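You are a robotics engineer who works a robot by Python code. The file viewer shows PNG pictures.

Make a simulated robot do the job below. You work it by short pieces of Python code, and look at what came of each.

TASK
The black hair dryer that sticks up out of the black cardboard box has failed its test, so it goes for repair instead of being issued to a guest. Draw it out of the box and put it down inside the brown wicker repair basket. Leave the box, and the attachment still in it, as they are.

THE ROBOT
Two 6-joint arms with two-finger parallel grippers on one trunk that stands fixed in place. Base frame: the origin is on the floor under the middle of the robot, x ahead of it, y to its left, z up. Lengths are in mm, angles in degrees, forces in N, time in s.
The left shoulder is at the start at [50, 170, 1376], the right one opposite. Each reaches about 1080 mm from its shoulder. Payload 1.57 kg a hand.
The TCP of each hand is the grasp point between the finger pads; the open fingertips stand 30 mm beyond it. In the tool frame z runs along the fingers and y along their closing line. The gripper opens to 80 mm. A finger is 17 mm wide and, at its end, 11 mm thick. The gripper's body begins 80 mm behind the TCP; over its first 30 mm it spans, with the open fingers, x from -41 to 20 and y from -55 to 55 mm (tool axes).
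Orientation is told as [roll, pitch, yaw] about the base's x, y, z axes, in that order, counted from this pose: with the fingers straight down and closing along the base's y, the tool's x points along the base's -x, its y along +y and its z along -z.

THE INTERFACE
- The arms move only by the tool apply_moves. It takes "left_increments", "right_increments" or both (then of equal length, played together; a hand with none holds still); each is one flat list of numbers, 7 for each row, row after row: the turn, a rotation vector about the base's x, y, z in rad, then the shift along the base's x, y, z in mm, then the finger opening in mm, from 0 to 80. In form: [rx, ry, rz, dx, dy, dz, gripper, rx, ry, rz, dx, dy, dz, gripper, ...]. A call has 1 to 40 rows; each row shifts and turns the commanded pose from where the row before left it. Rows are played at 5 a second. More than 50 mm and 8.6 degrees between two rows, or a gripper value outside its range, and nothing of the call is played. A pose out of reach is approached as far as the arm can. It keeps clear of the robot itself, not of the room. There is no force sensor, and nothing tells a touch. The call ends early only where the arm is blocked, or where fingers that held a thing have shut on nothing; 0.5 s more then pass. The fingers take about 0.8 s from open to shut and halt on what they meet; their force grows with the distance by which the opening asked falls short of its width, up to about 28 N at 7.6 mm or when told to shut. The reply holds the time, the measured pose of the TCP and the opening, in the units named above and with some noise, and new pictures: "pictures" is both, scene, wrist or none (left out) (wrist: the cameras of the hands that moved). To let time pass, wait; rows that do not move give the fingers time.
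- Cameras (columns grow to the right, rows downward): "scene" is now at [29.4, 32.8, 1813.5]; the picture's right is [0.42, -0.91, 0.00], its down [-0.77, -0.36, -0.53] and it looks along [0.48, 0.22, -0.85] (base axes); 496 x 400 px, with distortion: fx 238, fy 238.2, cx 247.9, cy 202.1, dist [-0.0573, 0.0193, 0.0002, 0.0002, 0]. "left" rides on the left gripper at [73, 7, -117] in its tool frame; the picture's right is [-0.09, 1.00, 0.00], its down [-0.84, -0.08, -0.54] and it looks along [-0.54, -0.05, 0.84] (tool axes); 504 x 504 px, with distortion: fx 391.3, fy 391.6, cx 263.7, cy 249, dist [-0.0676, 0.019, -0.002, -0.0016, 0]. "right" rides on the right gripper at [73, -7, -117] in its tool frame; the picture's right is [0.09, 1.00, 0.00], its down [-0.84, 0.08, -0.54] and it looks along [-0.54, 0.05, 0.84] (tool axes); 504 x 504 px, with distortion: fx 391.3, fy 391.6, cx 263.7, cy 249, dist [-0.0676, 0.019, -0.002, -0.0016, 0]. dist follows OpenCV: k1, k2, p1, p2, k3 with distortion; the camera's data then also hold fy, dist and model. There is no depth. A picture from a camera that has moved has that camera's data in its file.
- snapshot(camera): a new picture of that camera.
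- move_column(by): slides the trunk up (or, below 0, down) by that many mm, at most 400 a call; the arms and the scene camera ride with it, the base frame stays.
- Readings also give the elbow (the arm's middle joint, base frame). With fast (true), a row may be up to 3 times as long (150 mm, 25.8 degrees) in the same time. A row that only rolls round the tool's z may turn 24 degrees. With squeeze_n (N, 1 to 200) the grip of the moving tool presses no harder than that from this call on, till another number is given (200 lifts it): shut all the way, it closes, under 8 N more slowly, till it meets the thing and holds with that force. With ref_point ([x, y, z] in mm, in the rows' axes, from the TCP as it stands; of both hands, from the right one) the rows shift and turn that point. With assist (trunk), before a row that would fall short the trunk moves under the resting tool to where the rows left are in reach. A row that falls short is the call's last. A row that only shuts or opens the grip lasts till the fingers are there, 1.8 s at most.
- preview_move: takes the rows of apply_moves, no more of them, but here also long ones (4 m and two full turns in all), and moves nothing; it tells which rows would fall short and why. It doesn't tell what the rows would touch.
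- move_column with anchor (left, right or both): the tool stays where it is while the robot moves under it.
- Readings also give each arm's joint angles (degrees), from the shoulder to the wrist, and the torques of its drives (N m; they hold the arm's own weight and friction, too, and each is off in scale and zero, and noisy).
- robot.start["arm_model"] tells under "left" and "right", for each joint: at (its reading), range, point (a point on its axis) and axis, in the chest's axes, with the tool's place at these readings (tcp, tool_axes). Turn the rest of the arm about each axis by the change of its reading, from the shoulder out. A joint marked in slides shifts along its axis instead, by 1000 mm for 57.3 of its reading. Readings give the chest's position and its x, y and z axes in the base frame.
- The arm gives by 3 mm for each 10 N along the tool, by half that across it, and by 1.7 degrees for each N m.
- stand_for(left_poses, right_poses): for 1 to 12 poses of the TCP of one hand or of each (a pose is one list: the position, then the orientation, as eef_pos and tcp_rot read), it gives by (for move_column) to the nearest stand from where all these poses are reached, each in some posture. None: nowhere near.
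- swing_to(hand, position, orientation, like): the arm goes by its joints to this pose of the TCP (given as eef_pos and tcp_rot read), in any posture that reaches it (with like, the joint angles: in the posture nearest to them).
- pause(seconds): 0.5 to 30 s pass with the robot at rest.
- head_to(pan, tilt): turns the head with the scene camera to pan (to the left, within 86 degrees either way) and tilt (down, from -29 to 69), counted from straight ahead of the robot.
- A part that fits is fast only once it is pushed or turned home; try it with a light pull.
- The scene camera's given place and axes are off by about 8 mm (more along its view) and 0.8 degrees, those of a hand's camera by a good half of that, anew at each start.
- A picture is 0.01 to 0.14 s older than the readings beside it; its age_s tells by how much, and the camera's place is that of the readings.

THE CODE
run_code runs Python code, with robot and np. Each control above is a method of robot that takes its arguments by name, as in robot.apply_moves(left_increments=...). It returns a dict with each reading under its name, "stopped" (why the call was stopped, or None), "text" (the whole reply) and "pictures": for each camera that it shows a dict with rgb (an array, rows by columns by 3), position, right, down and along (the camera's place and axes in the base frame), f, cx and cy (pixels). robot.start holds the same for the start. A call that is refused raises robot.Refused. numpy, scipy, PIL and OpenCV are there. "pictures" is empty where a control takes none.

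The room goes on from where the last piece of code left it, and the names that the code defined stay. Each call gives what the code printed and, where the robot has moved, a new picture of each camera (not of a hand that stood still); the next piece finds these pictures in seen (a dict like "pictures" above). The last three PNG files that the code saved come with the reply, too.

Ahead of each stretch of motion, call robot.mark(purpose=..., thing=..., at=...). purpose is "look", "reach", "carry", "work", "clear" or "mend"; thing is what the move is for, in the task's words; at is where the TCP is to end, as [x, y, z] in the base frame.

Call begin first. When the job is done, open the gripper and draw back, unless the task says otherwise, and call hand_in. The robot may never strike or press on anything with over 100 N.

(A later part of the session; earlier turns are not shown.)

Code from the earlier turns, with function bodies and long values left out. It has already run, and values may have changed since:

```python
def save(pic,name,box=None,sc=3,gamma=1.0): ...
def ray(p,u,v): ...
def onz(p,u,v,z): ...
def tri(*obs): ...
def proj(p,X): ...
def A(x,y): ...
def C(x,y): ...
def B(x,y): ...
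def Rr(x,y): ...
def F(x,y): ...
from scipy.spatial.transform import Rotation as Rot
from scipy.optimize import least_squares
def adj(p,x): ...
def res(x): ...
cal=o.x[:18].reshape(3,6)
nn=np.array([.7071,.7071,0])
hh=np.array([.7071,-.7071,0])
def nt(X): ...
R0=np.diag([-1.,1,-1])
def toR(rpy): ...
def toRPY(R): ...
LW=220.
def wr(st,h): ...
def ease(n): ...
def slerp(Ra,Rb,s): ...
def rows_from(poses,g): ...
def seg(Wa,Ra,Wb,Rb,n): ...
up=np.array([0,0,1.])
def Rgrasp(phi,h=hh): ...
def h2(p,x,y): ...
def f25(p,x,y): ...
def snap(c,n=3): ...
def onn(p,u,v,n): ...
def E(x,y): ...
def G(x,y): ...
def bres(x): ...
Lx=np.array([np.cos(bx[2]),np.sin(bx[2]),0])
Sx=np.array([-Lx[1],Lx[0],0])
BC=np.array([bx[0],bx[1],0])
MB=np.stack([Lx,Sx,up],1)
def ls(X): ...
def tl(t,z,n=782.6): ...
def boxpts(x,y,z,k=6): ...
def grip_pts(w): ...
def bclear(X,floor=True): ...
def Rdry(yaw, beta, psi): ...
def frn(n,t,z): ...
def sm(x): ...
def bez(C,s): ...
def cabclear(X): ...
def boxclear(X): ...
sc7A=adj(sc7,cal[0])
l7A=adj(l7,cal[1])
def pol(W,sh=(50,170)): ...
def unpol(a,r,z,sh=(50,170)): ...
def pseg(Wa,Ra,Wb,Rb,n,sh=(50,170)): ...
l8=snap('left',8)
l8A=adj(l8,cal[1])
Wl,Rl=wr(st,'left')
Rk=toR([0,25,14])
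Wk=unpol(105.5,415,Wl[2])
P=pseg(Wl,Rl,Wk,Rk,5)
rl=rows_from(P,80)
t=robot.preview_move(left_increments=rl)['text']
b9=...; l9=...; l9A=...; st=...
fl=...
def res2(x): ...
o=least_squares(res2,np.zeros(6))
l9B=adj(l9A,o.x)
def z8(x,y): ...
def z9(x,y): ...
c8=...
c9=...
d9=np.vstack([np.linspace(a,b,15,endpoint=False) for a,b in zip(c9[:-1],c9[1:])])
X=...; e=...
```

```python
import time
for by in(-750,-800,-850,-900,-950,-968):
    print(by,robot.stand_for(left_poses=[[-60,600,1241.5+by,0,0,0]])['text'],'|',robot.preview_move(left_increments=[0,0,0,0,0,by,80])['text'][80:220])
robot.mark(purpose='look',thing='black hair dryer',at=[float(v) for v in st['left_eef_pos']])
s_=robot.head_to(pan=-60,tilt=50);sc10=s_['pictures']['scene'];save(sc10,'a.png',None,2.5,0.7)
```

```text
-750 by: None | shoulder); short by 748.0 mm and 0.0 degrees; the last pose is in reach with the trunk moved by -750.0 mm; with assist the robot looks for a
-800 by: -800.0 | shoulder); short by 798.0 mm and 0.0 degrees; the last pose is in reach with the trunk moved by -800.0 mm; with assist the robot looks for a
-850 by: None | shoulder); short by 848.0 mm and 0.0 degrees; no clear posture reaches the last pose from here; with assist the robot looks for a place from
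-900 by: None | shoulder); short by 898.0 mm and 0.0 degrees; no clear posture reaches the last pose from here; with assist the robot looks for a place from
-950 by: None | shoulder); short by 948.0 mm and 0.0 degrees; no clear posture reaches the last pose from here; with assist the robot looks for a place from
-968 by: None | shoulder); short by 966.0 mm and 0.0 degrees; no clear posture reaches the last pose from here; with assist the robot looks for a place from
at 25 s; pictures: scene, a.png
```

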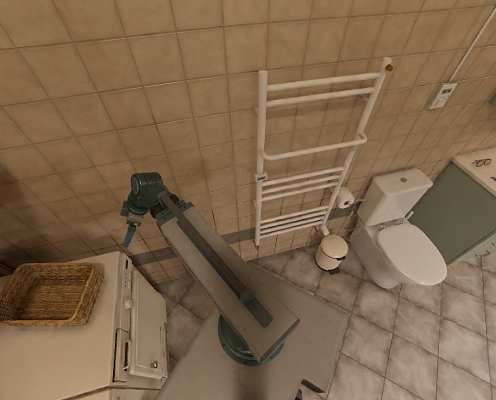

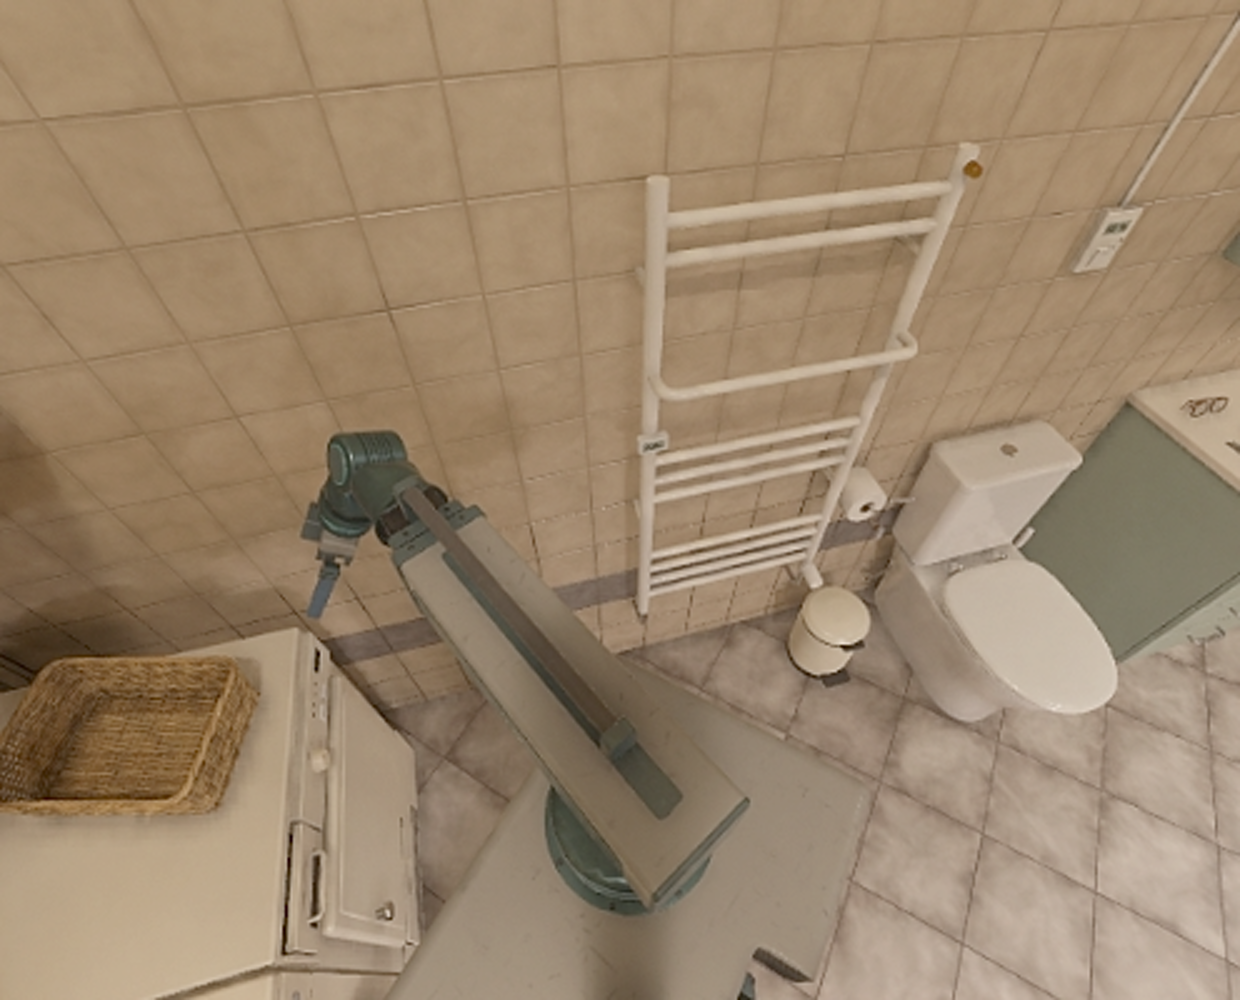

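```python
for nm,(a,b) in dict(doorhandle1=((248,738),(212,735)),doorhandle2=((275,711),(243,715)),drawer1=((470,555),(492,655)),drawer2=((410,622),(421,699)),doorL=((495,503),(507,566)),corner=((528,552),(558,677)),cornerB=((546,460),(556,518)),tubtop=((629,348),(678,464)),tubfoot=((599,362),(628,440)),basedot=((236,347),(287,345))).items():
    X,e=tri(h2(l8A,*a),h2(l9B,*b));print(nm,X,nt(X),e)
sc9A=adj(st['pictures']['scene'],cal[0]);sc10A=adj(sc10,cal[0])
for z in(1330,1353,1380):
    print(z,'chest',[onz(sc9A,*q,z) for q in[(174,244),(101,356)]],nt(onz(sc9A,174,244,z)),[onz(*f25(sc10A,*q),z) for q in[(620,655),(878,790)]])
for z in(1470,1500,1520):
    print(z,'arm',[onz(*f25(sc7A,*q),z) for q in[(350,815),(503,840),(480,420),(585,430),(550,285),(610,290),(585,275)]])
print('knob',[nt(onz(*h2(l7A,301,225),z)) for z in(760,800)],'door',[nt(onz(*h2(l8A,*q),450)) for q in[(400,590),(300,710)]])
save(st['pictures']['scene'],'a.png',(0,200,260,400),4.5,0.8)
```

```text
doorhandle1 [360.3 161.3 416.5] [368.8 140.7 416.5] [0.6, 0.6]
doorhandle2 [332.3 195.3 396.9] [373.1  96.9 396.9] [0.5, 0.5]
drawer1 [ 61.3 531.9 750.1] [ 419.5 -332.8  750.1] [1.7, 1.7]
drawer2 [118.4 473.5 738. ] [ 418.5 -251.1  738. ] [0.5, 0.5]
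doorL [ 72.6 521.4 358.4] [ 420.  -317.3  358.4] [0.3, 0.3]
corner [ 48.1 586.  815.6] [ 448.4 -380.3  815.6] [0.3, 0.3]
cornerB [ 52.2 585.9   5. ] [ 451.2 -377.4    5. ] [0.4, 0.4]
tubtop [-110.4  700.8  500.8] [ 417.5 -573.6  500.8] [0.8, 0.8]
tubfoot [-109.5  688.6   35.3] [ 409.5 -564.3   35.3] [3.2, 3.2]
basedot [-175.4  142.4  231.9] [ -23.3 -224.7  231.9] [0.2, 0.2]
1330 chest [array([ 149.5,  298.7, 1330. ]), array([-125.9,  300.5, 1330. ])] [ 316.9 -105.5 1330. ] [array([ 139.1, -306.1, 1330. ]), array([-137.3, -306.1, 1330. ])]
1353 chest [array([ 144.4,  288. , 1353. ]), array([-120. ,  289.7, 1353. ])] [ 305.7 -101.5 1353. ] [array([ 133.6, -296.7, 1353. ]), array([-131.9, -296.7, 1353. ])]
1380 chest [array([ 138.5,  275.3, 1380. ]), array([-113.,  277., 1380.])] [ 292.6  -96.8 1380. ] [array([ 127.2, -285.6, 1380. ]), array([-125.7, -285.6, 1380. ])]
1470 arm [array([ -26.9,  204.8, 1470. ]), array([   4. ,  104.9, 1470. ]), array([ 298.5,  302.1, 1470. ]), array([ 328.7,  205.7, 1470. ]), array([ 499.3,  334.5, 1470. ]), array([ 519.1,  269.1, 1470. ]), array([ 531.2,  306.3, 1470. ])]
1500 arm [array([ -23.4,  192.7, 1500. ]), array([   5.4,   99.7, 1500. ]), array([ 279.6,  283.3, 1500. ]), array([ 307.7,  193.6, 1500. ]), array([ 466.6,  313.5, 1500. ]), array([ 485.1,  252.6, 1500. ]), array([ 496.3,  287.2, 1500. ])]
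1520 arm [array([ -21.1,  184.6, 1520. ]), array([   6.3,   96.2, 1520. ]), array([ 267. ,  270.8, 1520. ]), array([ 293.7,  185.5, 1520. ]), array([ 444.8,  299.4, 1520. ]), array([ 462.3,  241.6, 1520. ]), array([ 473. ,  274.5, 1520. ])]
knob [array([417.9,  58.6, 760. ]), array([426.9,  57.7, 800. ])] door [array([ 396.8, -170.3,  450. ]), array([397.9,  41.8, 450. ])]
at 25 s; pictures: a.png
```

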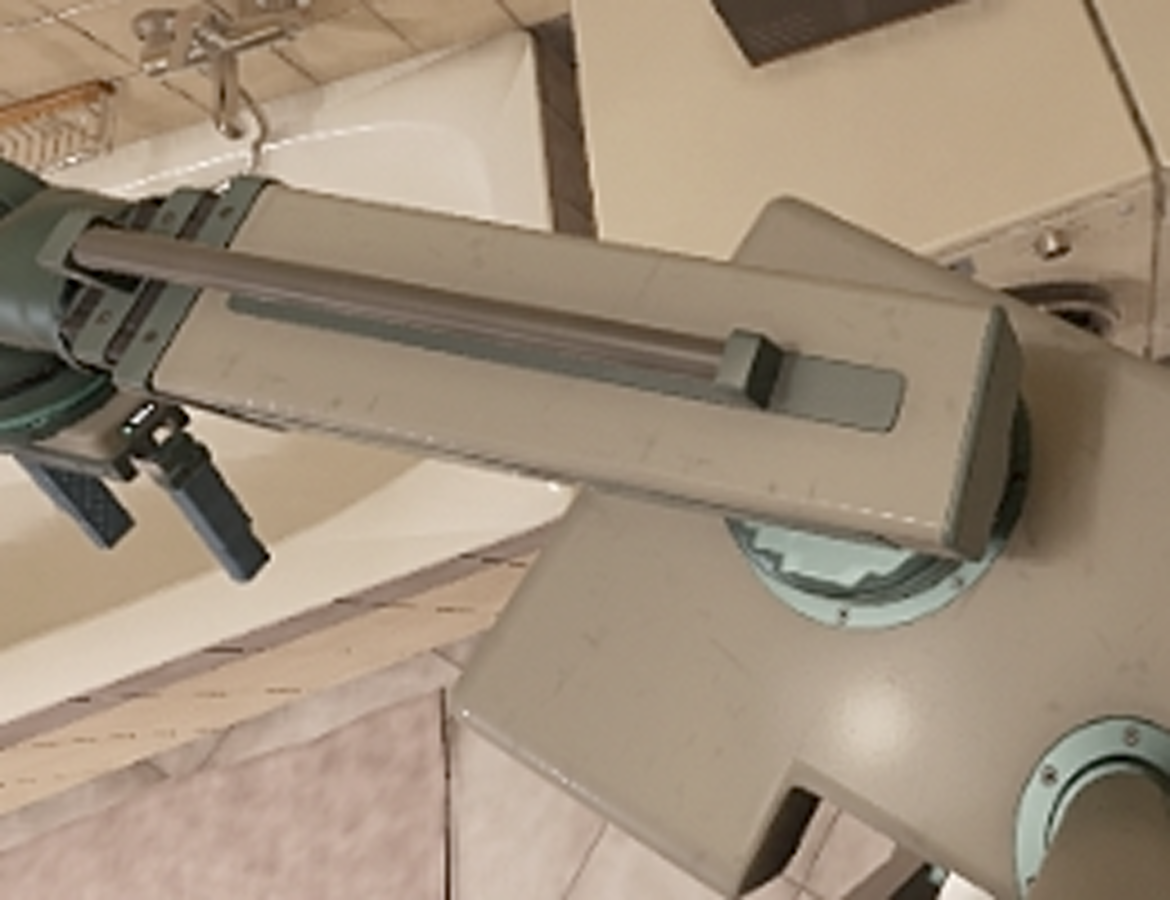

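```python
robot.mark(purpose='mend',thing='black hair dryer',at=[-152,546,560])
st=robot.move_column(by=-400);print(st['stopped'],st['left_eef_pos'])
l11=snap('left',4);l11A=adj(l11,cal[1]);save(l11,'a.png',None,2,0.7)
if not st['stopped']:
    st=robot.move_column(by=-300);print(st['text'])
    l12=snap('left',4);l12A=adj(l12,cal[1]);save(l12,'b.png',None,2,0.7)
```

```text
None [-151.5, 546.2, 864.7]
clock: 34.3
left_eef_pos: [-150.9, 545.6, 563.4]
left_tcp_rot: [0.2, 25.1, 14.1]
left_width: 79.6
left_joint angles: [105.5, 0.0, 0.6, 0.1, -25.1, -89.2, -91.4]
left_joint torques: [0.26, -0.06, -0.1, -0.14, -0.35, 0.04, -0.01]
left_elbow: [-36.4, 472.4, 762.0]
right_eef_pos: [539.9, -234.6, 576.8]
right_tcp_rot: [1.1, -32.0, 37.0]
right_width: 80.2
right_joint angles: [19.1, 0.0, 0.2, 1.2, 28.1, -73.8, -60.5]
right_joint torques: [-0.43, 0.07, -0.22, -0.28, 0.36, 0.21, 0.03]
right_elbow: [358.3, -276.3, 764.7]
trunk travel left (down, up): [-268.0, 702.0]
chest position: [0.4, 0.4, 762.3]
chest axes: [[1.0, 0.0, -0.0001], [0.0, 1.0, -0.0004], [0.0001, 0.0004, 1.0]]
head pan, tilt: [-59.9, 49.9]
at 34 s; pictures: scene, right, left, a.png, b.png
```

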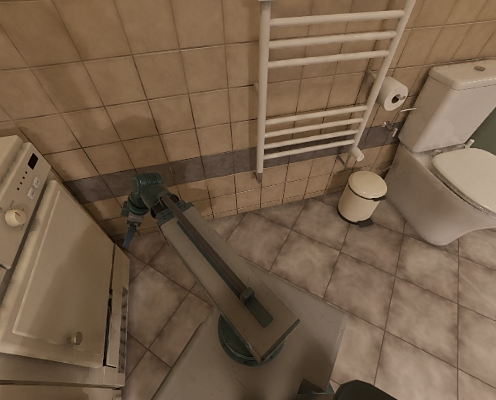

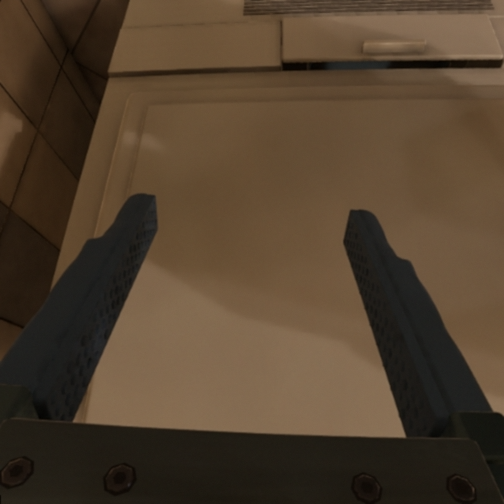

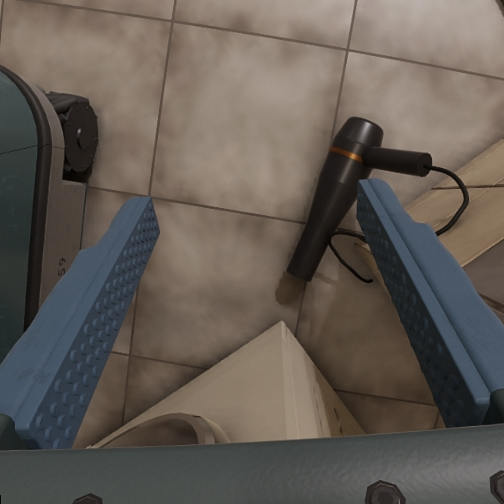

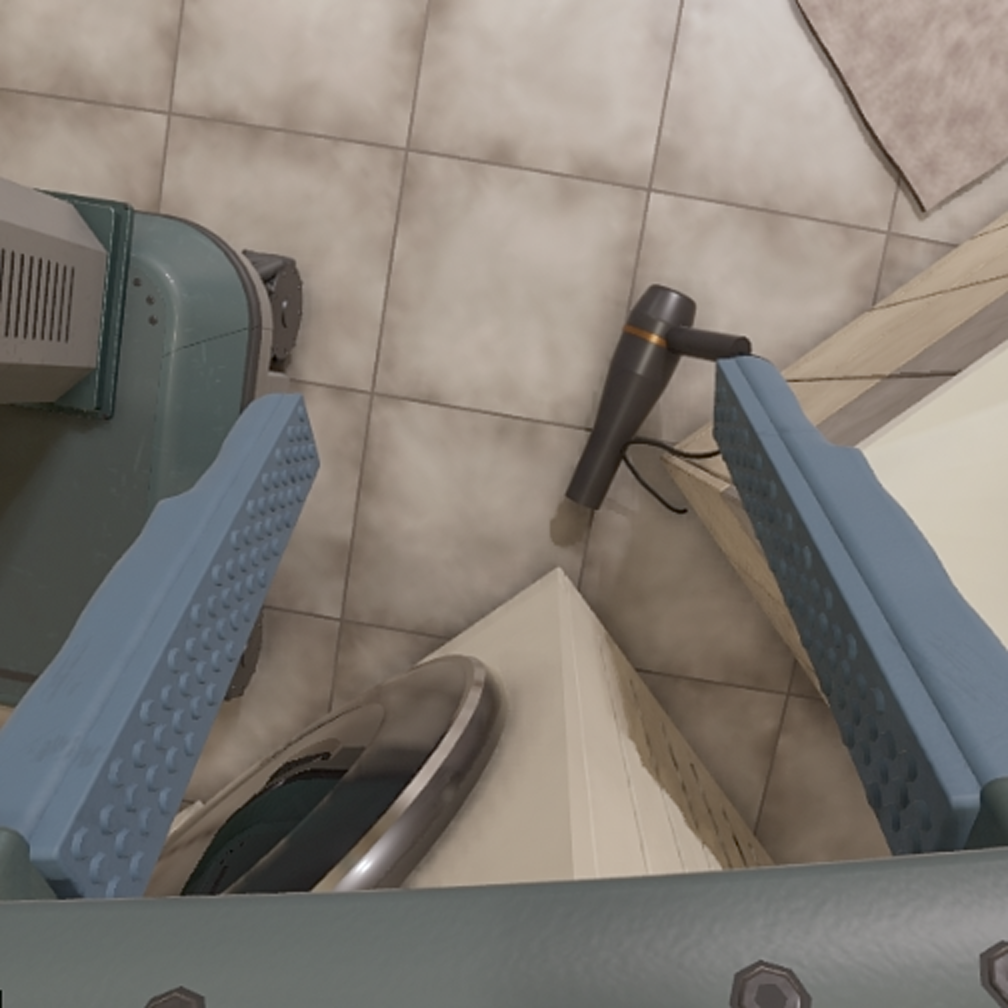

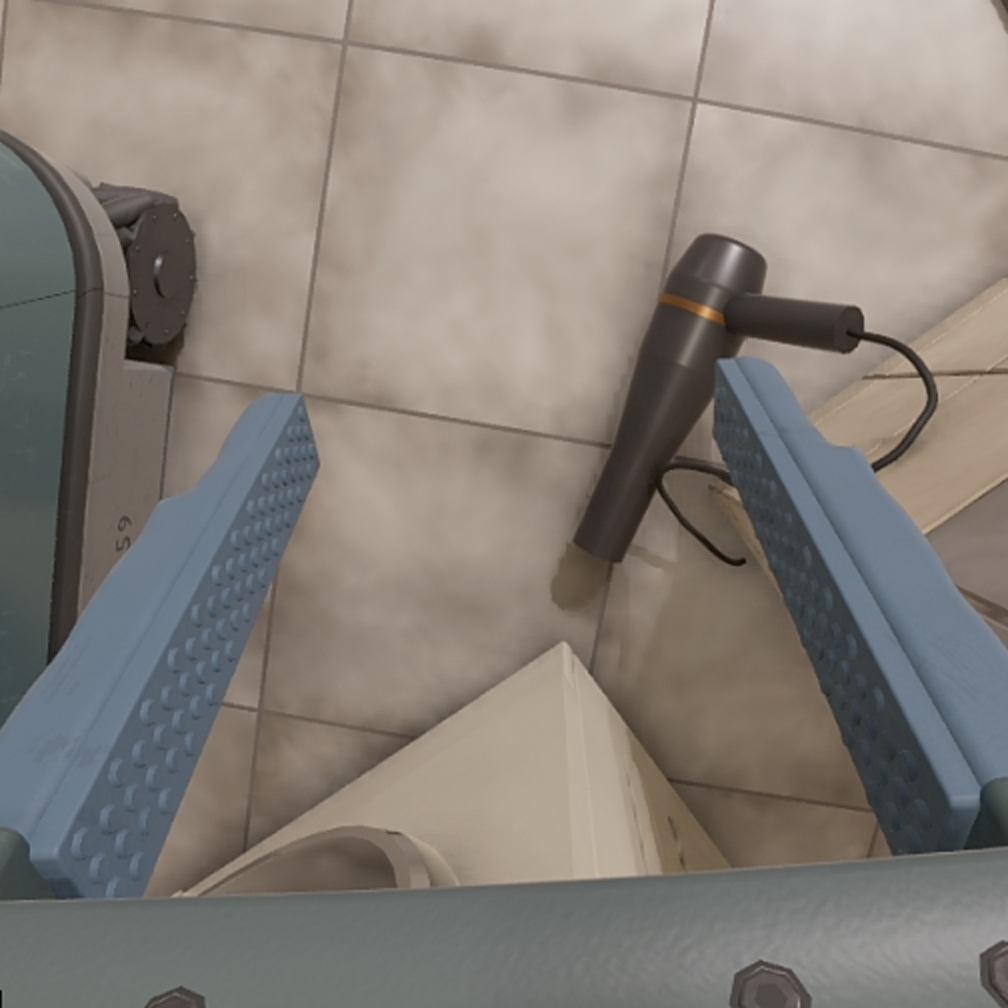

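```python
for a,b in[((543,180),(694,99)),((368,196),(345,43))]: print('tile',tri(h2(l8A,*a),h2(l12A,*b)))
print('handle end',tri(z8(608,264),h2(l12A,849,329)),'nozzle',tri(z8(243,942),h2(l12A,597,552)),'tip',tri(z8(628,888),h2(l12A,745,561)))
c12=np.array([(852,332),(880,337),(905,349),(925,372),(932,398),(920,425),(905,448),(875,467)],float)
d8=np.vstack([np.linspace(a,b,20,endpoint=False) for a,b in zip(np.vstack([(608,264),c8[:-1]]),c8)])
for q in c12:
    X,e=min([tri(h2(l12A,*q),z8(*p)) for p in d8[:220]],key=lambda c:c[1][0])
    print(X,nt(X),e[0],round(min(np.linalg.norm(X-unpol(107,r,494)) for r in range(400,510,10))))
for q in[(725,474),(680,465),(662,478),(680,515),(720,555)]:
    X,e=min([tri(h2(l12A,*q),z8(*p)) for p in d8[200:]],key=lambda c:c[1][0]);print(X,nt(X),e[0])
print('tub foot',[nt(onz(*h2(l12A,*q),0)) for q in[(708,488),(813,420),(1005,280)]])
```

```text
tile (array([-428.6,  622.2,   -2.6]), [1.8, 1.8])
tile (array([-443. ,  307.5,  -40. ]), [1.1, 1.1])
handle end (array([-235.6,  726.7,  185. ]), [1.6, 1.6]) nozzle (array([-41.9, 599.8,  74.8]), [1.2, 1.2]) tip (array([-47.7, 731.8,  34.5]), [0.2, 0.2])
[-243.7  759.    99.9] [ 364.4 -709.    99.9] 0.0 435
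[-233.6  750.8  176.6] [ 365.7 -696.1  176.6] 0.0 361
[-224.1  752.6  214.7] [ 373.7 -690.6  214.7] 0.0 324
[-210.7  758.   236.1] [ 387.  -685.   236.1] 0.2 303
[-195.5  758.3  251. ] [ 398.  -674.4  251. ] 0.1 285
[-179.4  750.4  260.7] [ 403.8 -657.5  260.7] 0.2 268
[-165.5  742.1  266.8] [ 407.7 -641.8  266.8] 0.1 255
[-152.3  730.8  260. ] [ 409.1 -624.4  260. ] 0.2 254
[-126.3  675.   143. ] [ 388.  -566.6  143. ] 0.0
[-125.3  647.4  112.9] [ 369.2 -546.4  112.9] 0.1
[-112.9  637.4  103.9] [ 370.9 -530.5  103.9] 0.0
[-65.1 686.6 -62.4] [ 439.5 -531.5  -62.4] 0.0
[-103.4  633.9  343.3] [ 375.1 -521.3  343.3] 0.0
tub foot [array([ 419.9, -563.4,    0. ]), array([ 424.2, -673.2,    0. ]), array([ 421.3, -878. ,    0. ])]
at 34 s; pictures: none, as the robot has not moved
```

```python
def refine_cross(p,u,v,ang,Lr=14):
    # sub-pixel crossing of two dark grout lines
    from scipy.ndimage import map_coordinates as mc
    g=np.mean(p['rgb'],2);t=np.r_[-Lr:-2,3:Lr+1]
    def f(x):
        c=0
        for a in(x[2],x[3]):
            d=np.array([np.cos(a),np.sin(a)]);n=np.array([-d[1],d[0]]);P=x[:2]+t[:,None]*d
            s=lambda k:mc(g,(P+k*n)[:,::-1].T,order=3,prefilter=False).mean()
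            c+=s(0)+.5*(s(.7)+s(-.7))-s(3)-s(-3)
        return c
    from scipy.optimize import minimize
    x0=np.array([u,v,ang,ang+np.pi/2]);o=minimize(f,x0,method='Nelder-Mead',options=dict(initial_simplex=np.vstack([x0,x0+np.diag([.5,.5,.04,.04])])))
    return o.x[:2]
views=[l8,l9,l11,l12];angs=np.radians([-4,10,10,10])
tiles=[{0:(543,180),1:(620,250),2:(650,189),3:(694,99)},{0:(368,196),1:(449,220),2:(407,149),3:(345,43)},{0:(200,213),1:(278,194),2:(169,114)},{0:(718,166),1:(791,280),2:(888,233)},
 {0:(353,14),1:(475,42)},{0:(181,35),1:(302,15)},{0:(384,370),1:(423,393),2:(372,393)},{0:(402,538),1:(397,558),2:(340,620),3:(260,709)},{0:(736,514),1:(723,611),2:(790,692),3:(881,811)}]
ob=[]
for i,tl_ in enumerate(tiles):
    for k,q in tl_.items():
        u=np.array(h2(0,*q)[1:]);w=refine_cross(views[k],*u,angs[k]);ok=np.linalg.norm(w-u)<1.2
        ob.append((i,k,w if ok else u,.3 if ok else .8))
extra=[{0:z8(608,264)[1:],1:z9(688,387)[1:],3:h2(0,849,329)[1:]},{0:z8(243,940)[1:],1:z9(155,913)[1:],2:h2(0,582,502)[1:],3:h2(0,597,551)[1:]},{0:z8(628,888)[1:],1:z9(530,948)[1:],2:h2(0,686,511)[1:],3:h2(0,745,561)[1:]}]
for i,ex in enumerate(extra):
    for k,q in ex.items(): ob.append((len(tiles)+i,k,np.array(q),.4))
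P0=np.array([onz(*h2(l8,*t_[0]),0) for t_ in tiles]+[onz(l8,*e_[0],z) for e_,z in zip(extra,(160,25,5))])
def cams(x): return [adj(v,x[:6]+x[6+6*k:12+6*k]) for k,v in enumerate(views)]
def res3(x):
    cs=cams(x);P=x[30:].reshape(-1,3)
    r=list(x[:6]/[.3,.3,.3,3,3,4])+list((x[6:30].reshape(4,6)/[.08,.08,.08,1,1,1]).ravel())+list(P[:len(tiles),2]/1.)
    for i,k,u,s in ob: r+=list((proj(cs[k],P[i])[0]-u)/s)
    return np.array(r)
o=least_squares(res3,np.r_[np.zeros(30),P0.ravel()]);cs=cams(o.x);calL=o.x[:6]
with np.printoptions(precision=2):print(o.cost,o.x[:30].reshape(5,6))
print(o.x[30:].reshape(-1,3))
for q in c12:
    X,e=min([tri(h2(cs[3],*q),(cs[0],)+z8(*p)[1:]) for p in d8[:220]],key=lambda c:c[1][0])
    print(X,nt(X),e[0],round(min(np.linalg.norm(X-unpol(107,r,494)) for r in range(400,510,10))),(proj(cs[1],X)[0]-b9[:2]+.5)*10)
```

```text
9.628238695759443 [[-0.05  0.57  0.05  0.9  -0.39  3.91]
 [-0.08  0.02  0.02  0.09  0.33  0.26]
 [ 0.05  0.02 -0.01  0.19 -0.18 -0.47]
 [ 0.05 -0.07  0.01 -0.47 -0.4   0.01]
 [-0.03  0.07 -0.01  0.29  0.2   0.44]]
[[-426.9  631.3    0. ]
 [-428.6  330.3    0.1]
 [-430.6   28.    -0. ]
 [-424.   932.7    0. ]
 [-729.1  332.3   -0. ]
 [-730.5   30.6    0. ]
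 [-126.4  327.4   -0. ]
 [ 175.7  326.7    0.3]
 [ 177.8  929.1   -0.3]
 [-238.   740.1  164.5]
 [ -38.6  610.9   43.3]
 [ -44.7  745.7   11.7]]
[-237.7  745.9  155.1] [ 359.3 -695.5  155.1] 0.0 380 [700.9 393.3]
[-228.9  739.3  220.9] [ 360.9 -684.6  220.9] 0.0 317 [710.4 412.5]
[-225.7  759.6  212.1] [ 377.5 -696.7  212.1] 0.0 330 [770.3 435.2]
[-212.8  769.2  224.3] [ 393.4 -694.4  224.3] 0.1 318 [801.7 483.2]
[-198.   771.7  234.9] [ 405.7 -685.7  234.9] 0.1 305 [807.6 534.5]
[-181.   764.6  242.4] [ 412.7 -668.6  242.4] 0.0 290 [778.  588.5]
[-166.8  756.   248.5] [ 416.6 -652.5  248.5] 0.2 277 [743.8 632.5]
[-153.   745.4  238.8] [ 418.9 -635.3  238.8] 0.2 279 [694.  672.3]
at 34 s; pictures: none, as the robot has not moved
```

```python
robot.mark(purpose='look',thing='black hair dryer',at=[float(v) for v in st['left_eef_pos']])
s_=robot.head_to(pan=85,tilt=55);st12=s_;sc12=snap('scene',8);sc12A=adj(sc12,cal[0]);print(sc12['position'])
save(sc12,'a.png',None,2.5,0.7)
c=proj(sc12A,[[-175,690,120]])[0].round().astype(int);b12=(c[0]-55,c[1]-50,c[0]+55,c[1]+50);print(b12)
save(sc12,'b.png',b12,10,0.7)
save(l12,'c.png',(270,100,500,330),4.5,0.6)
```

```text
[ -33.1   78.2 1204.4]
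(np.int64(156), np.int64(174), np.int64(266), np.int64(274))
at 37 s; pictures: scene, a.png, b.png, c.png
```

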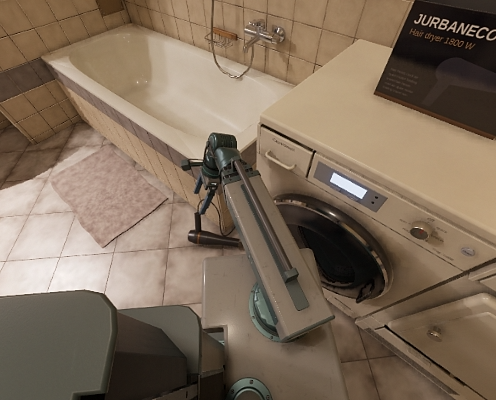

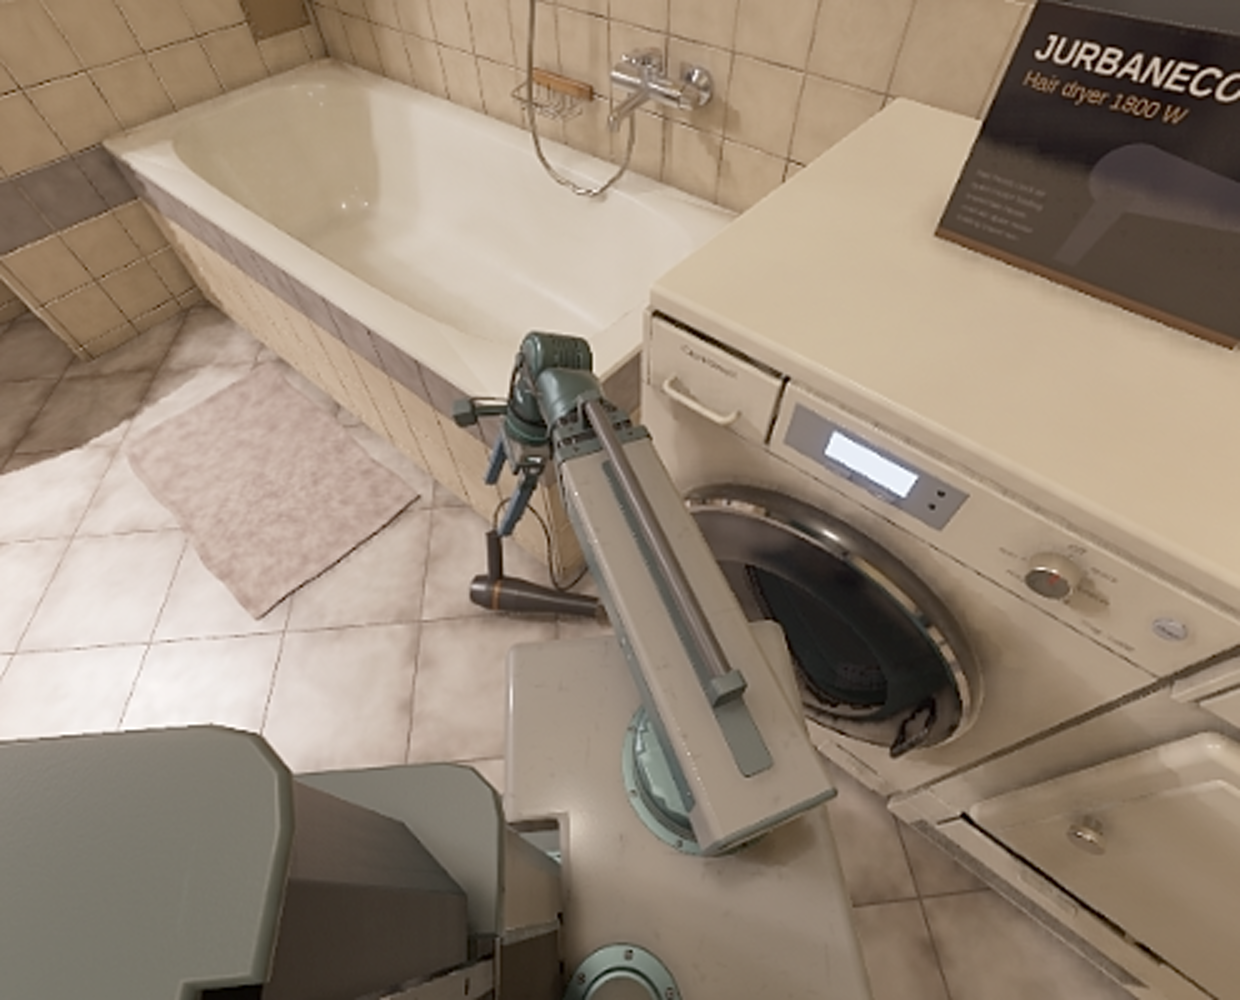

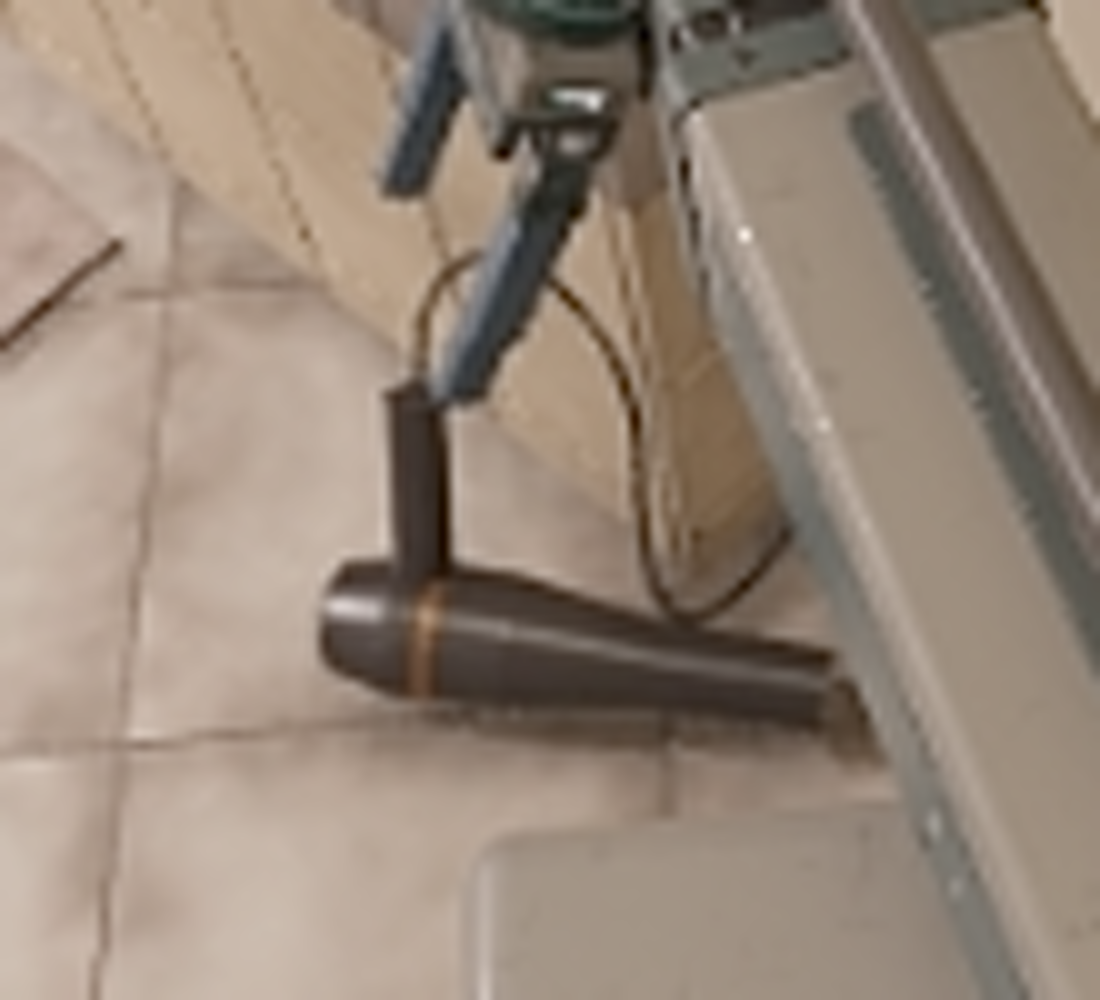

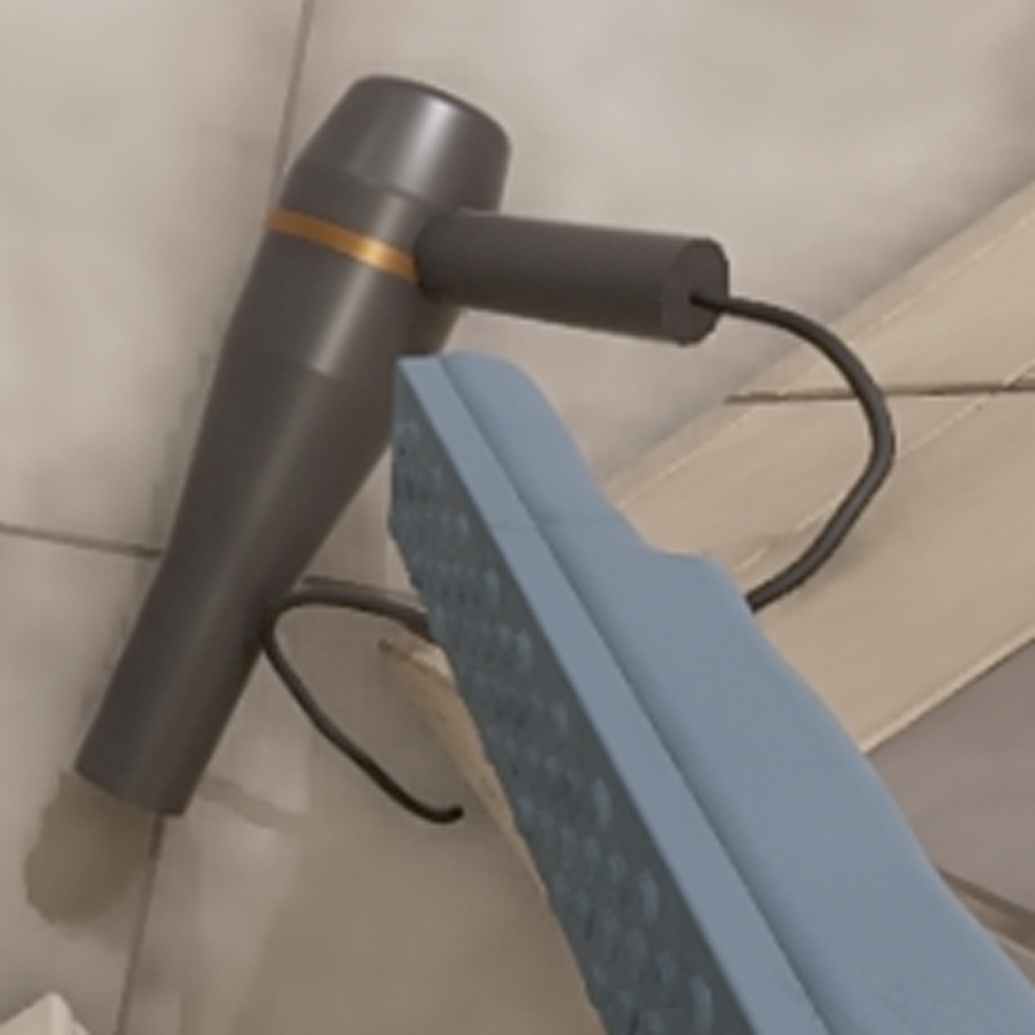

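```python
PT=o.x[30:].reshape(-1,3).copy()
def zs_(c,x,y): return (c,b12[0]+(x+.5)/10-.5,b12[1]+(y+.5)/10-.5)
kn=[(PT[0],zs_(0,127,745)[1:]),(PT[3],zs_(0,166,292)[1:]),([-124.5,629,0],zs_(0,667,712)[1:]),([-727.5,633.5,0],f25(0,286,631)[1:]),(PT[1],f25(0,408,768)[1:]),([-1028,636,0],f25(0,150,643)[1:])]
o2=least_squares(lambda x:np.r_[x/[.3,.3,.3,3,3,3],np.ravel([(proj(adj(sc12A,x),X)[0]-q)/(.4 if i<2 else 1.) for i,(X,q) in enumerate(kn)])],np.zeros(6));print(o2.x,o2.fun)
sc12B=adj(sc12A,o2.x)
print('handle end',tri(zs_(sc12B,415,398),(cs[0],)+z8(608,264)[1:]),'nozzle',tri(zs_(sc12B,828,688),(cs[0],)+z8(243,940)[1:]),'dome',tri(zs_(sc12B,322,618),(cs[0],)+z8(368,128)[1:]))
cS=[(420,345),(428,305),(450,272),(478,257),(560,288),(600,335),(628,400),(637,480),(647,560),(668,603),(700,615),(740,590),(785,535)]
rng=[(0,60),(20,80),(40,100),(60,120),(120,180),(150,200),(170,230),(190,260),(220,280),(250,310),(280,330),(300,350),(320,380)]
lead=[]
for q,(a,b) in zip(cS,rng):
    X,e=min([tri(zs_(sc12B,*q),(cs[0],)+z8(*p)[1:]) for p in d8[a:b]],key=lambda c:c[1][0]+.3*np.min(np.linalg.norm(d9-(proj(cs[1],c[0])[0]-b9[:2]+.5)*10,axis=1)))
    lead.append(X);print(X,nt(X),e[0],round(min(np.linalg.norm(X-unpol(107,r,494)) for r in range(400,520,10))))
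print('tub foot',[nt(onz(*h2(cs[3],*q),0)) for q in[(708,488),(813,420),(1005,280)]],[nt(onz(*zs_(sc12B,*q),0)) for q in[(680,590),(330,285),(30,40)]])
X,e=tri(h2(cs[0],629,348),h2(cs[1],678,464));print('tub top',X,nt(X))
```

```text
[-0.1  0.1  0.3 -0.  -0.4 -0.5] [-0.2  0.2  1.  -0.  -0.1 -0.2 -0.9  0.4  1.5  0.2  0.7 -0.9 -0.8  0.3
 -0.6 -0.7 -0.5 -0.5]
handle end (array([-239.1,  740.3,  159.1]), [1.1, 1.1]) nozzle (array([-38.7, 610.9,  41.2]), [0.3, 0.3]) dome (array([-306.3,  674.2,   49.9]), [2.6, 2.6])
[-231.8  752.8  189.4] [ 368.4 -696.2  189.4] 0.7 346
[-224.3  761.1  212.6] [ 379.6 -696.8  212.6] 0.1 325
[-210.8  769.2  228.4] [ 394.8 -693.   228.4] 0.0 309
[-195.2  770.9  236.9] [ 407.1 -683.1  236.9] 0.1 297
[-154.1  746.2  239.6] [ 418.7 -636.6  239.6] 0.1 275
[-136.2  726.2  225. ] [ 417.2 -609.8  225. ] 0.3 280
[-127.6  713.7  182.3] [ 414.4 -594.9  182.3] 0.0 318
[-125.5  687.2  147.2] [ 397.2 -574.7  147.2] 2.0 349
[-127.   669.8   92.6] [ 383.8 -563.4   92.6] 1.5 403
[-120.1  655.6   68.7] [ 378.7 -548.5   68.7] 0.0 426
[-104.   649.8   62.9] [ 385.9 -533.    62.9] 0.2 431
[-82.2 669.4  49.6] [ 415.2 -531.5   49.6] 0.1 445
[-56.2 704.8  42.1] [ 458.6 -538.1   42.1] 0.3 456
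tub foot [array([ 424.5, -570.1,    0. ]), array([ 428.8, -679.9,    0. ]), array([ 425.9, -885.4,   -0. ])] [array([ 410.1, -577.3,    0. ]), array([ 426.3, -887.5,    0. ]), array([  432.8, -1192.3,     0. ])]
tub top [-109.   710.3  497.5] [ 425.2 -579.3  497.5]
at 37 s; pictures: none, as the robot has not moved
```

```python
# basket model in its own frame (L,S,z)
def rrect(a,b,r,z,n=7,m=9):
    P=[]
    cs_=[(a-r,b-r,0),(-a+r,b-r,90),(-a+r,-b+r,180),(a-r,-b+r,270)]
    arcs=[np.array([[x+r*np.cos(t),y+r*np.sin(t),z] for t in np.radians(np.linspace(t0,t0+90,n))]) for x,y,t0 in cs_]
    for i in range(4): P+=[arcs[i],np.linspace(arcs[i][-1],arcs[(i+1)%4][0],m+2)[1:-1]]
    return np.vstack(P)
rimB=rrect(174,118,30,960,9,19)
wallB=np.vstack([rrect(156+18*f,100+18*f,10+20*f,843+117*f,3,9) for f in(0,.33,.66)])
fl_=np.radians(8);sg=np.radians(50)
wdown=np.sin(fl_)*Lx-np.cos(fl_)*up
zb=np.cos(sg)*wdown-np.sin(sg)*Sx;xb=-np.sin(sg)*wdown-np.cos(sg)*Sx;RB=np.stack([xb,np.cross(zb,xb),zb],1)
TB=BC-174*Lx+80*Sx+960*up+zb*21/np.cos(sg);WB=TB-LW*zb
print(TB,ls(TB),WB,toRPY(RB))
def b2t(P,T=TB,R=RB): return (P@MB.T+BC-T)@R
rimT,wallT=b2t(rimB),b2t(wallB)
rad=np.linalg.norm(rimT+[0,0,LW],axis=1);iC=rad.argmax();print('rim reach',rad.max(),rimB[iC],'bottom reach',np.linalg.norm(wallT+[0,0,LW],axis=1).max())
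for w in(40,14):
    g=grip_pts(w);c=bclear(g@RB.T+TB);print(w,c.min(),g[c.argmin()],c[g[:,2]<-50].min())
Wl,Rl=wr(st12,'left');print(Wl)
P=pseg(Wl,Rl,np.r_[WB[:2],Wl[2]],RB,28);rl=rows_from(P,np.linspace(80,42,28))
a=np.reshape(rl,(-1,7));print(np.linalg.norm(a[:,3:6],axis=1).max(),np.degrees(np.linalg.norm(a[:,:3],axis=1).max()))
print(robot.preview_move(left_increments=rl)['text'])
```

```text
[727.5  37.2 939.2] [-171.1   55.   939.2] [ 622.6  170.5 1079.2] [-12.3  49.3 112.1]
rim reach 501.63159760395405 [ 165.2 -109.2  960. ] bottom reach 526.1143766979327
40 8.59845422599743 [-10. -20. -60.] 8.59845422599743
14 0.016699060508274854 [ 10.  -7. -20.] 3.8160150350962194
[-60.2 567.6 762.5]
56.27416938616481 5.104460661424116
left hand would fall short: row 9, 10, 11, 12, 13, 14, 15, 16, 17, 18, 19, 20, 21, 22, 23, 24, 25, 26, 27, 28 (row 9: joint 5 at its end (1 is at the shoulder); short by 30.0 mm and 3.0 degrees; another posture of the arm reaches the last pose; with assist the robot looks for a place from which the rows are in reach)
at 37 s; pictures: scene
```

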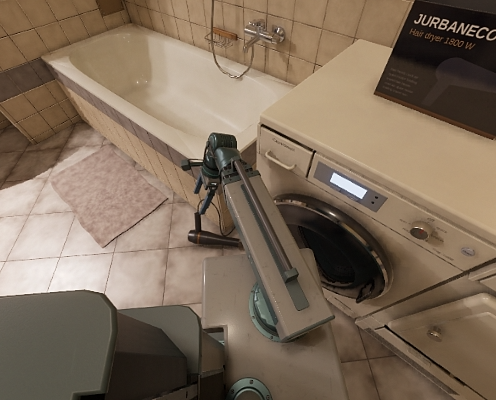

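```python
def FKR(q1,q5,q6,q7): return Rot.from_euler('z',q1,degrees=True).as_matrix()@Rot.from_euler('XYZ',[-q5,-(q6+90),q7],degrees=True).as_matrix()@R0
def IKR(q1,R):
    e=Rot.from_matrix(Rot.from_euler('z',-q1,degrees=True).as_matrix()@R@R0).as_euler('XYZ',degrees=True);return np.array([-e[0],-e[1]-90,e[2]])
print(toRPY(FKR(31.2,-41.1,-99.1,-79.5)))
def toq(W,R): a,r=pol(W);return np.r_[a,r,IKR(a,R)]
def fromq(q,z): return unpol(q[0],q[1],z),FKR(q[0],*q[2:])
def jseg(qa,qb,z,n): return [fromq(qa+(qb-qa)*s,z) for s in ease(n)]
print('now',toq(Wl,Rl),'basket grasp',toq(WB,RB))
def sdbox(Q,lo,hi):
    d=np.maximum(np.array(lo)-Q,Q-np.array(hi));return np.linalg.norm(np.maximum(d,0),axis=1)+np.minimum(d.max(1),0)
def room(X):
    Q=np.stack([X@nn,X@hh,X[:,2]],1)
    return dict(tub=sdbox(Q,(422,-2300,-9),(1100,-570,505)).min(),mach=min(sdbox(Q,(445,-380,-9),(1060,780,843)).min(),sdbox(Q,(395,-335,200),(450,780,790)).min()),
      box=sdbox(Q,(725,-196,840),(836,101,1058)).min(),cab=sdbox(Q,(635,245,1400),(1100,830,2200)).min(),
      base=min(sdbox(X,(-300,-290,0),(260,290,240)).min(),sdbox(X,(-330,-160,0),(-60,160,1900)).min()),floor=X[:,2].min())
def rnd(d): return {k:int(round(v)) for k,v in d.items()}
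# dryer on the floor
NZ=np.array([-38.7,610.9,41]);DE=np.array([-308,675.,41]);bd=(NZ-DE)/np.linalg.norm(NZ-DE);lat=np.cross(up,bd);HE=np.array([-239,740.3,160]);OD=DE+52*bd
def segd(X,a,b):
    t=np.clip((X-a)@(b-a)/((b-a)@(b-a)),0,1);return np.linalg.norm(X-a-t[:,None]*(b-a),axis=1)
def dclear(X,sh=np.zeros(3)):
    X=X-sh;s=(X-DE)@bd;rho=np.linalg.norm(X-DE-s[:,None]*bd,axis=1);r=np.interp(s,[0,5,42,95,200,276],[26,30,41,41,22,21])
    ax=np.maximum(-s,s-276);db=np.hypot(np.maximum(ax,0),np.maximum(rho-r,0))+np.minimum(np.maximum(ax,rho-r),0)
    Ld=[HE]+lead
    return dict(barrel=db.min(),handle=segd(X,OD,HE).min()-17,lead=min(segd(X,a,b).min() for a,b in zip(Ld[:-1],Ld[1:]))-3),X[db.argmin()]
Ut=up@RB;vC=rimT[iC]+[0,0,LW]
def hang(W,Cxy,head):
    d=np.array(Cxy)-W[:2];v=np.r_[d,-np.sqrt(vC@vC-d@d)]
    Ra=Rot.align_vectors([v],[vC])[0].as_matrix();best=None
    for a in np.arange(0,360,.5):
        R=Rot.from_rotvec(np.radians(a)*v/np.linalg.norm(v)).as_matrix()@Ra;U=R@Ut
        e=abs((np.degrees(np.arctan2(U[1],U[0]))-head+180)%360-180)
        if best is None or e<best[0]:best=(e,R)
    return best[1]
gp14=grip_pts(14)[:-64-2*152];gp14=np.vstack([gp14,grip_pts(14)[-2*152:]])
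def show(W,R,sh=np.zeros(3)):
    T=W+LW*R[:,2];rim=rimT@R.T+T;wl=wallT@R.T+T;g=gp14@R.T+T
    dc,cp=dclear(rim,sh)
    print(' q',toq(W,R),'T',T,'U',R@Ut*100,'low',rim[rim[:,2].argmin()],'\n   basket',rnd(room(np.vstack([rim,wl]))),rnd(dc),'contact lat,z',round((cp-DE)@lat),round(cp[2]),'grip',rnd(room(g))['tub'],rnd(dclear(g,sh)[0])['lead'])
for head in(-13,0,15):
    print('head',head)
    W=unpol(106.8,505,493);show(W,hang(W,(DE-18*bd+5*lat)[:2],head))
    sh=np.array([60,-5,0.]);W=unpol(102,495,493);show(W,hang(W,(DE+sh-7*bd+5*lat)[:2],head),sh)
```

```text
[  0.2  41.9 -44.8]
now [105.5 412.6 -25.1 -89.2 -91.3] basket grasp [  0.1 572.6  43.6 -61.6 106.1]
head -13
 q [106.8 505.  -66.2 -94.7  35.5] T [-282.8  578.2  404.6] U [ 94.8 -21.8 -23.3] low [-324.4  684.    47.4] 
   basket {'tub': 9, 'mach': 293, 'box': 744, 'cab': 1345, 'base': 179, 'floor': 47} {'barrel': 15, 'handle': 51, 'lead': 47} contact lat,z -15 58 grip 41 187
 q [102.  495.  -63.  -99.9  36. ] T [-233.9  576.9  394.6] U [ 96.1 -22.  -17.1] low [-253.7  676.5   33.8] 
   basket {'tub': -31, 'mach': 246, 'box': 710, 'cab': 1321, 'base': 172, 'floor': 34} {'barrel': 4, 'handle': 42, 'lead': 44} contact lat,z -25 55 grip 13 183
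head 0
 q [ 106.8  505.   -62.2 -102.8   45.5] T [-263.6  552.1  392.9] U [ 97.3   0.  -23.1] low [-324.4  684.    47.4] 
   basket {'tub': 35, 'mach': 281, 'box': 741, 'cab': 1338, 'base': 156, 'floor': 47} {'barrel': 11, 'handle': 50, 'lead': 68} contact lat,z -25 65 grip 49 187
 q [ 102.   495.   -58.8 -107.9   46.4] T [-214.   550.7  384.6] U [ 98.5  -0.1 -17.1] low [-253.7  676.5   33.8] 
   basket {'tub': -4, 'mach': 234, 'box': 706, 'cab': 1313, 'base': 152, 'floor': 34} {'barrel': -1, 'handle': 38, 'lead': 64} contact lat,z -25 52 grip 22 183
head 15
 q [ 106.8  505.   -55.6 -111.    58.3] T [-235.5  529.1  376.9] U [ 94.7  25.1 -20.1] low [-322.9  678.3   47.1] 
   basket {'tub': 72, 'mach': 257, 'box': 734, 'cab': 1329, 'base': 140, 'floor': 47} {'barrel': 5, 'handle': 43, 'lead': 91} contact lat,z -23 61 grip 51 186
 q [ 102.   495.   -51.5 -116.3   60.4] T [-183.8  526.9  370.3] U [ 95.5  25.8 -14.5] low [-252.1  670.8   33.7] 
   basket {'tub': 34, 'mach': 204, 'box': 699, 'cab': 1303, 'base': 131, 'floor': 34} {'barrel': -7, 'handle': 31, 'lead': 88} contact lat,z -23 49 grip 35 182
at 37 s; pictures: none, as the robot has not moved
```

```python
def qnow(st):
    W,R=wr(st,'left');return toq(W,R),W[2]
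def check(P,pts,keys=None):
    out={}
    for W,R in P:
        for k,v in room(pts@R.T+W+LW*R[:,2]).items(): out[k]=min(out.get(k,1e9),v)
    return rnd(out)
def stats(rl):
    a=np.reshape(rl,(-1,7));return round(np.linalg.norm(a[:,3:6],axis=1).max(),1),round(np.degrees(np.linalg.norm(a[:,:3],axis=1).max()),1)
qB=toq(WB,RB)
def path1(qa,z,N=32):
    P=[]
    for s in ease(N):
        q=qa+(qB-qa)*s;k=np.clip((s-.55)/.45,0,1)**2
        q[1]=qa[1]+(qB[1]-qa[1])*k;q[3]=qa[3]+(qB[3]-qa[3])*k;P.append(fromq(q,z))
    return P
qa,z=qnow(st12);P=path1(qa,z+400);ck=check(P,grip_pts(80));cb=min(bclear(grip_pts(60)@R.T+W+LW*R[:,2],False).min() for W,R in P)
rl=rows_from(P,np.linspace(80,42,32));t=robot.preview_move(left_increments=rl)['text'];print(ck,cb,stats(rl),t)
if 'every row' in t and min(ck.values())>40 and cb>15:
    robot.mark(purpose='mend',thing='brown wicker repair basket',at=[float(v) for v in TB])
    st=robot.move_column(by=400);print(st['stopped'],st['left_eef_pos'])
    st=robot.head_to(pan=15,tilt=50);sc13=st['pictures']['scene']
    qa,z=qnow(st);assert z>1150
    P=path1(qa,z);st=robot.apply_moves(left_increments=rows_from(P,np.linspace(80,42,32)),pictures='both');print(st['text'])
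    l14=snap('left',2);r14=snap('right',2);save(l14,'a.png',None,2,.7);save(r14,'b.png',None,2,.7)
```

```text
{'tub': 431, 'mach': 64, 'box': 87, 'cab': 169, 'base': 328, 'floor': 907} 21.756882438195063 (np.float64(42.5), np.float64(5.0)) every row is in reach
None [-150.5, 546.4, 963.0]
clock: 51.4
left_eef_pos: [726.4, 36.9, 1021.5]
left_tcp_rot: [-12.2, 49.3, 112.2]
left_width: 41.2
left_joint angles: [0.1, 0.0, 5.0, 4.7, 43.7, -61.6, 106.2]
left_joint torques: [0.06, -0.06, 0.25, 0.24, 0.66, 0.31, -0.01]
left_elbow: [520.5, 171.0, 1163.1]
right_eef_pos: [540.7, -234.6, 975.0]
right_tcp_rot: [1.2, -32.1, 37.0]
right_width: 80.2
right_joint angles: [19.1, 0.0, 0.2, 1.2, 28.1, -73.8, -60.6]
right_joint torques: [0.01, 0.07, 0.04, 0.02, 0.46, 0.25, 0.0]
right_elbow: [358.7, -274.5, 1164.2]
left joints allow a turn about the tool's z of: [270.0, -60.0]
trunk travel left (down, up): [-668.0, 302.0]
chest position: [0.7, -0.8, 1162.4]
chest axes: [[1.0, 0.0, -0.001], [0.0, 1.0, 0.0002], [0.001, -0.0002, 1.0]]
head pan, tilt: [15.1, 50.0]
at 51 s; pictures: scene, right, left, a.png, b.png
```

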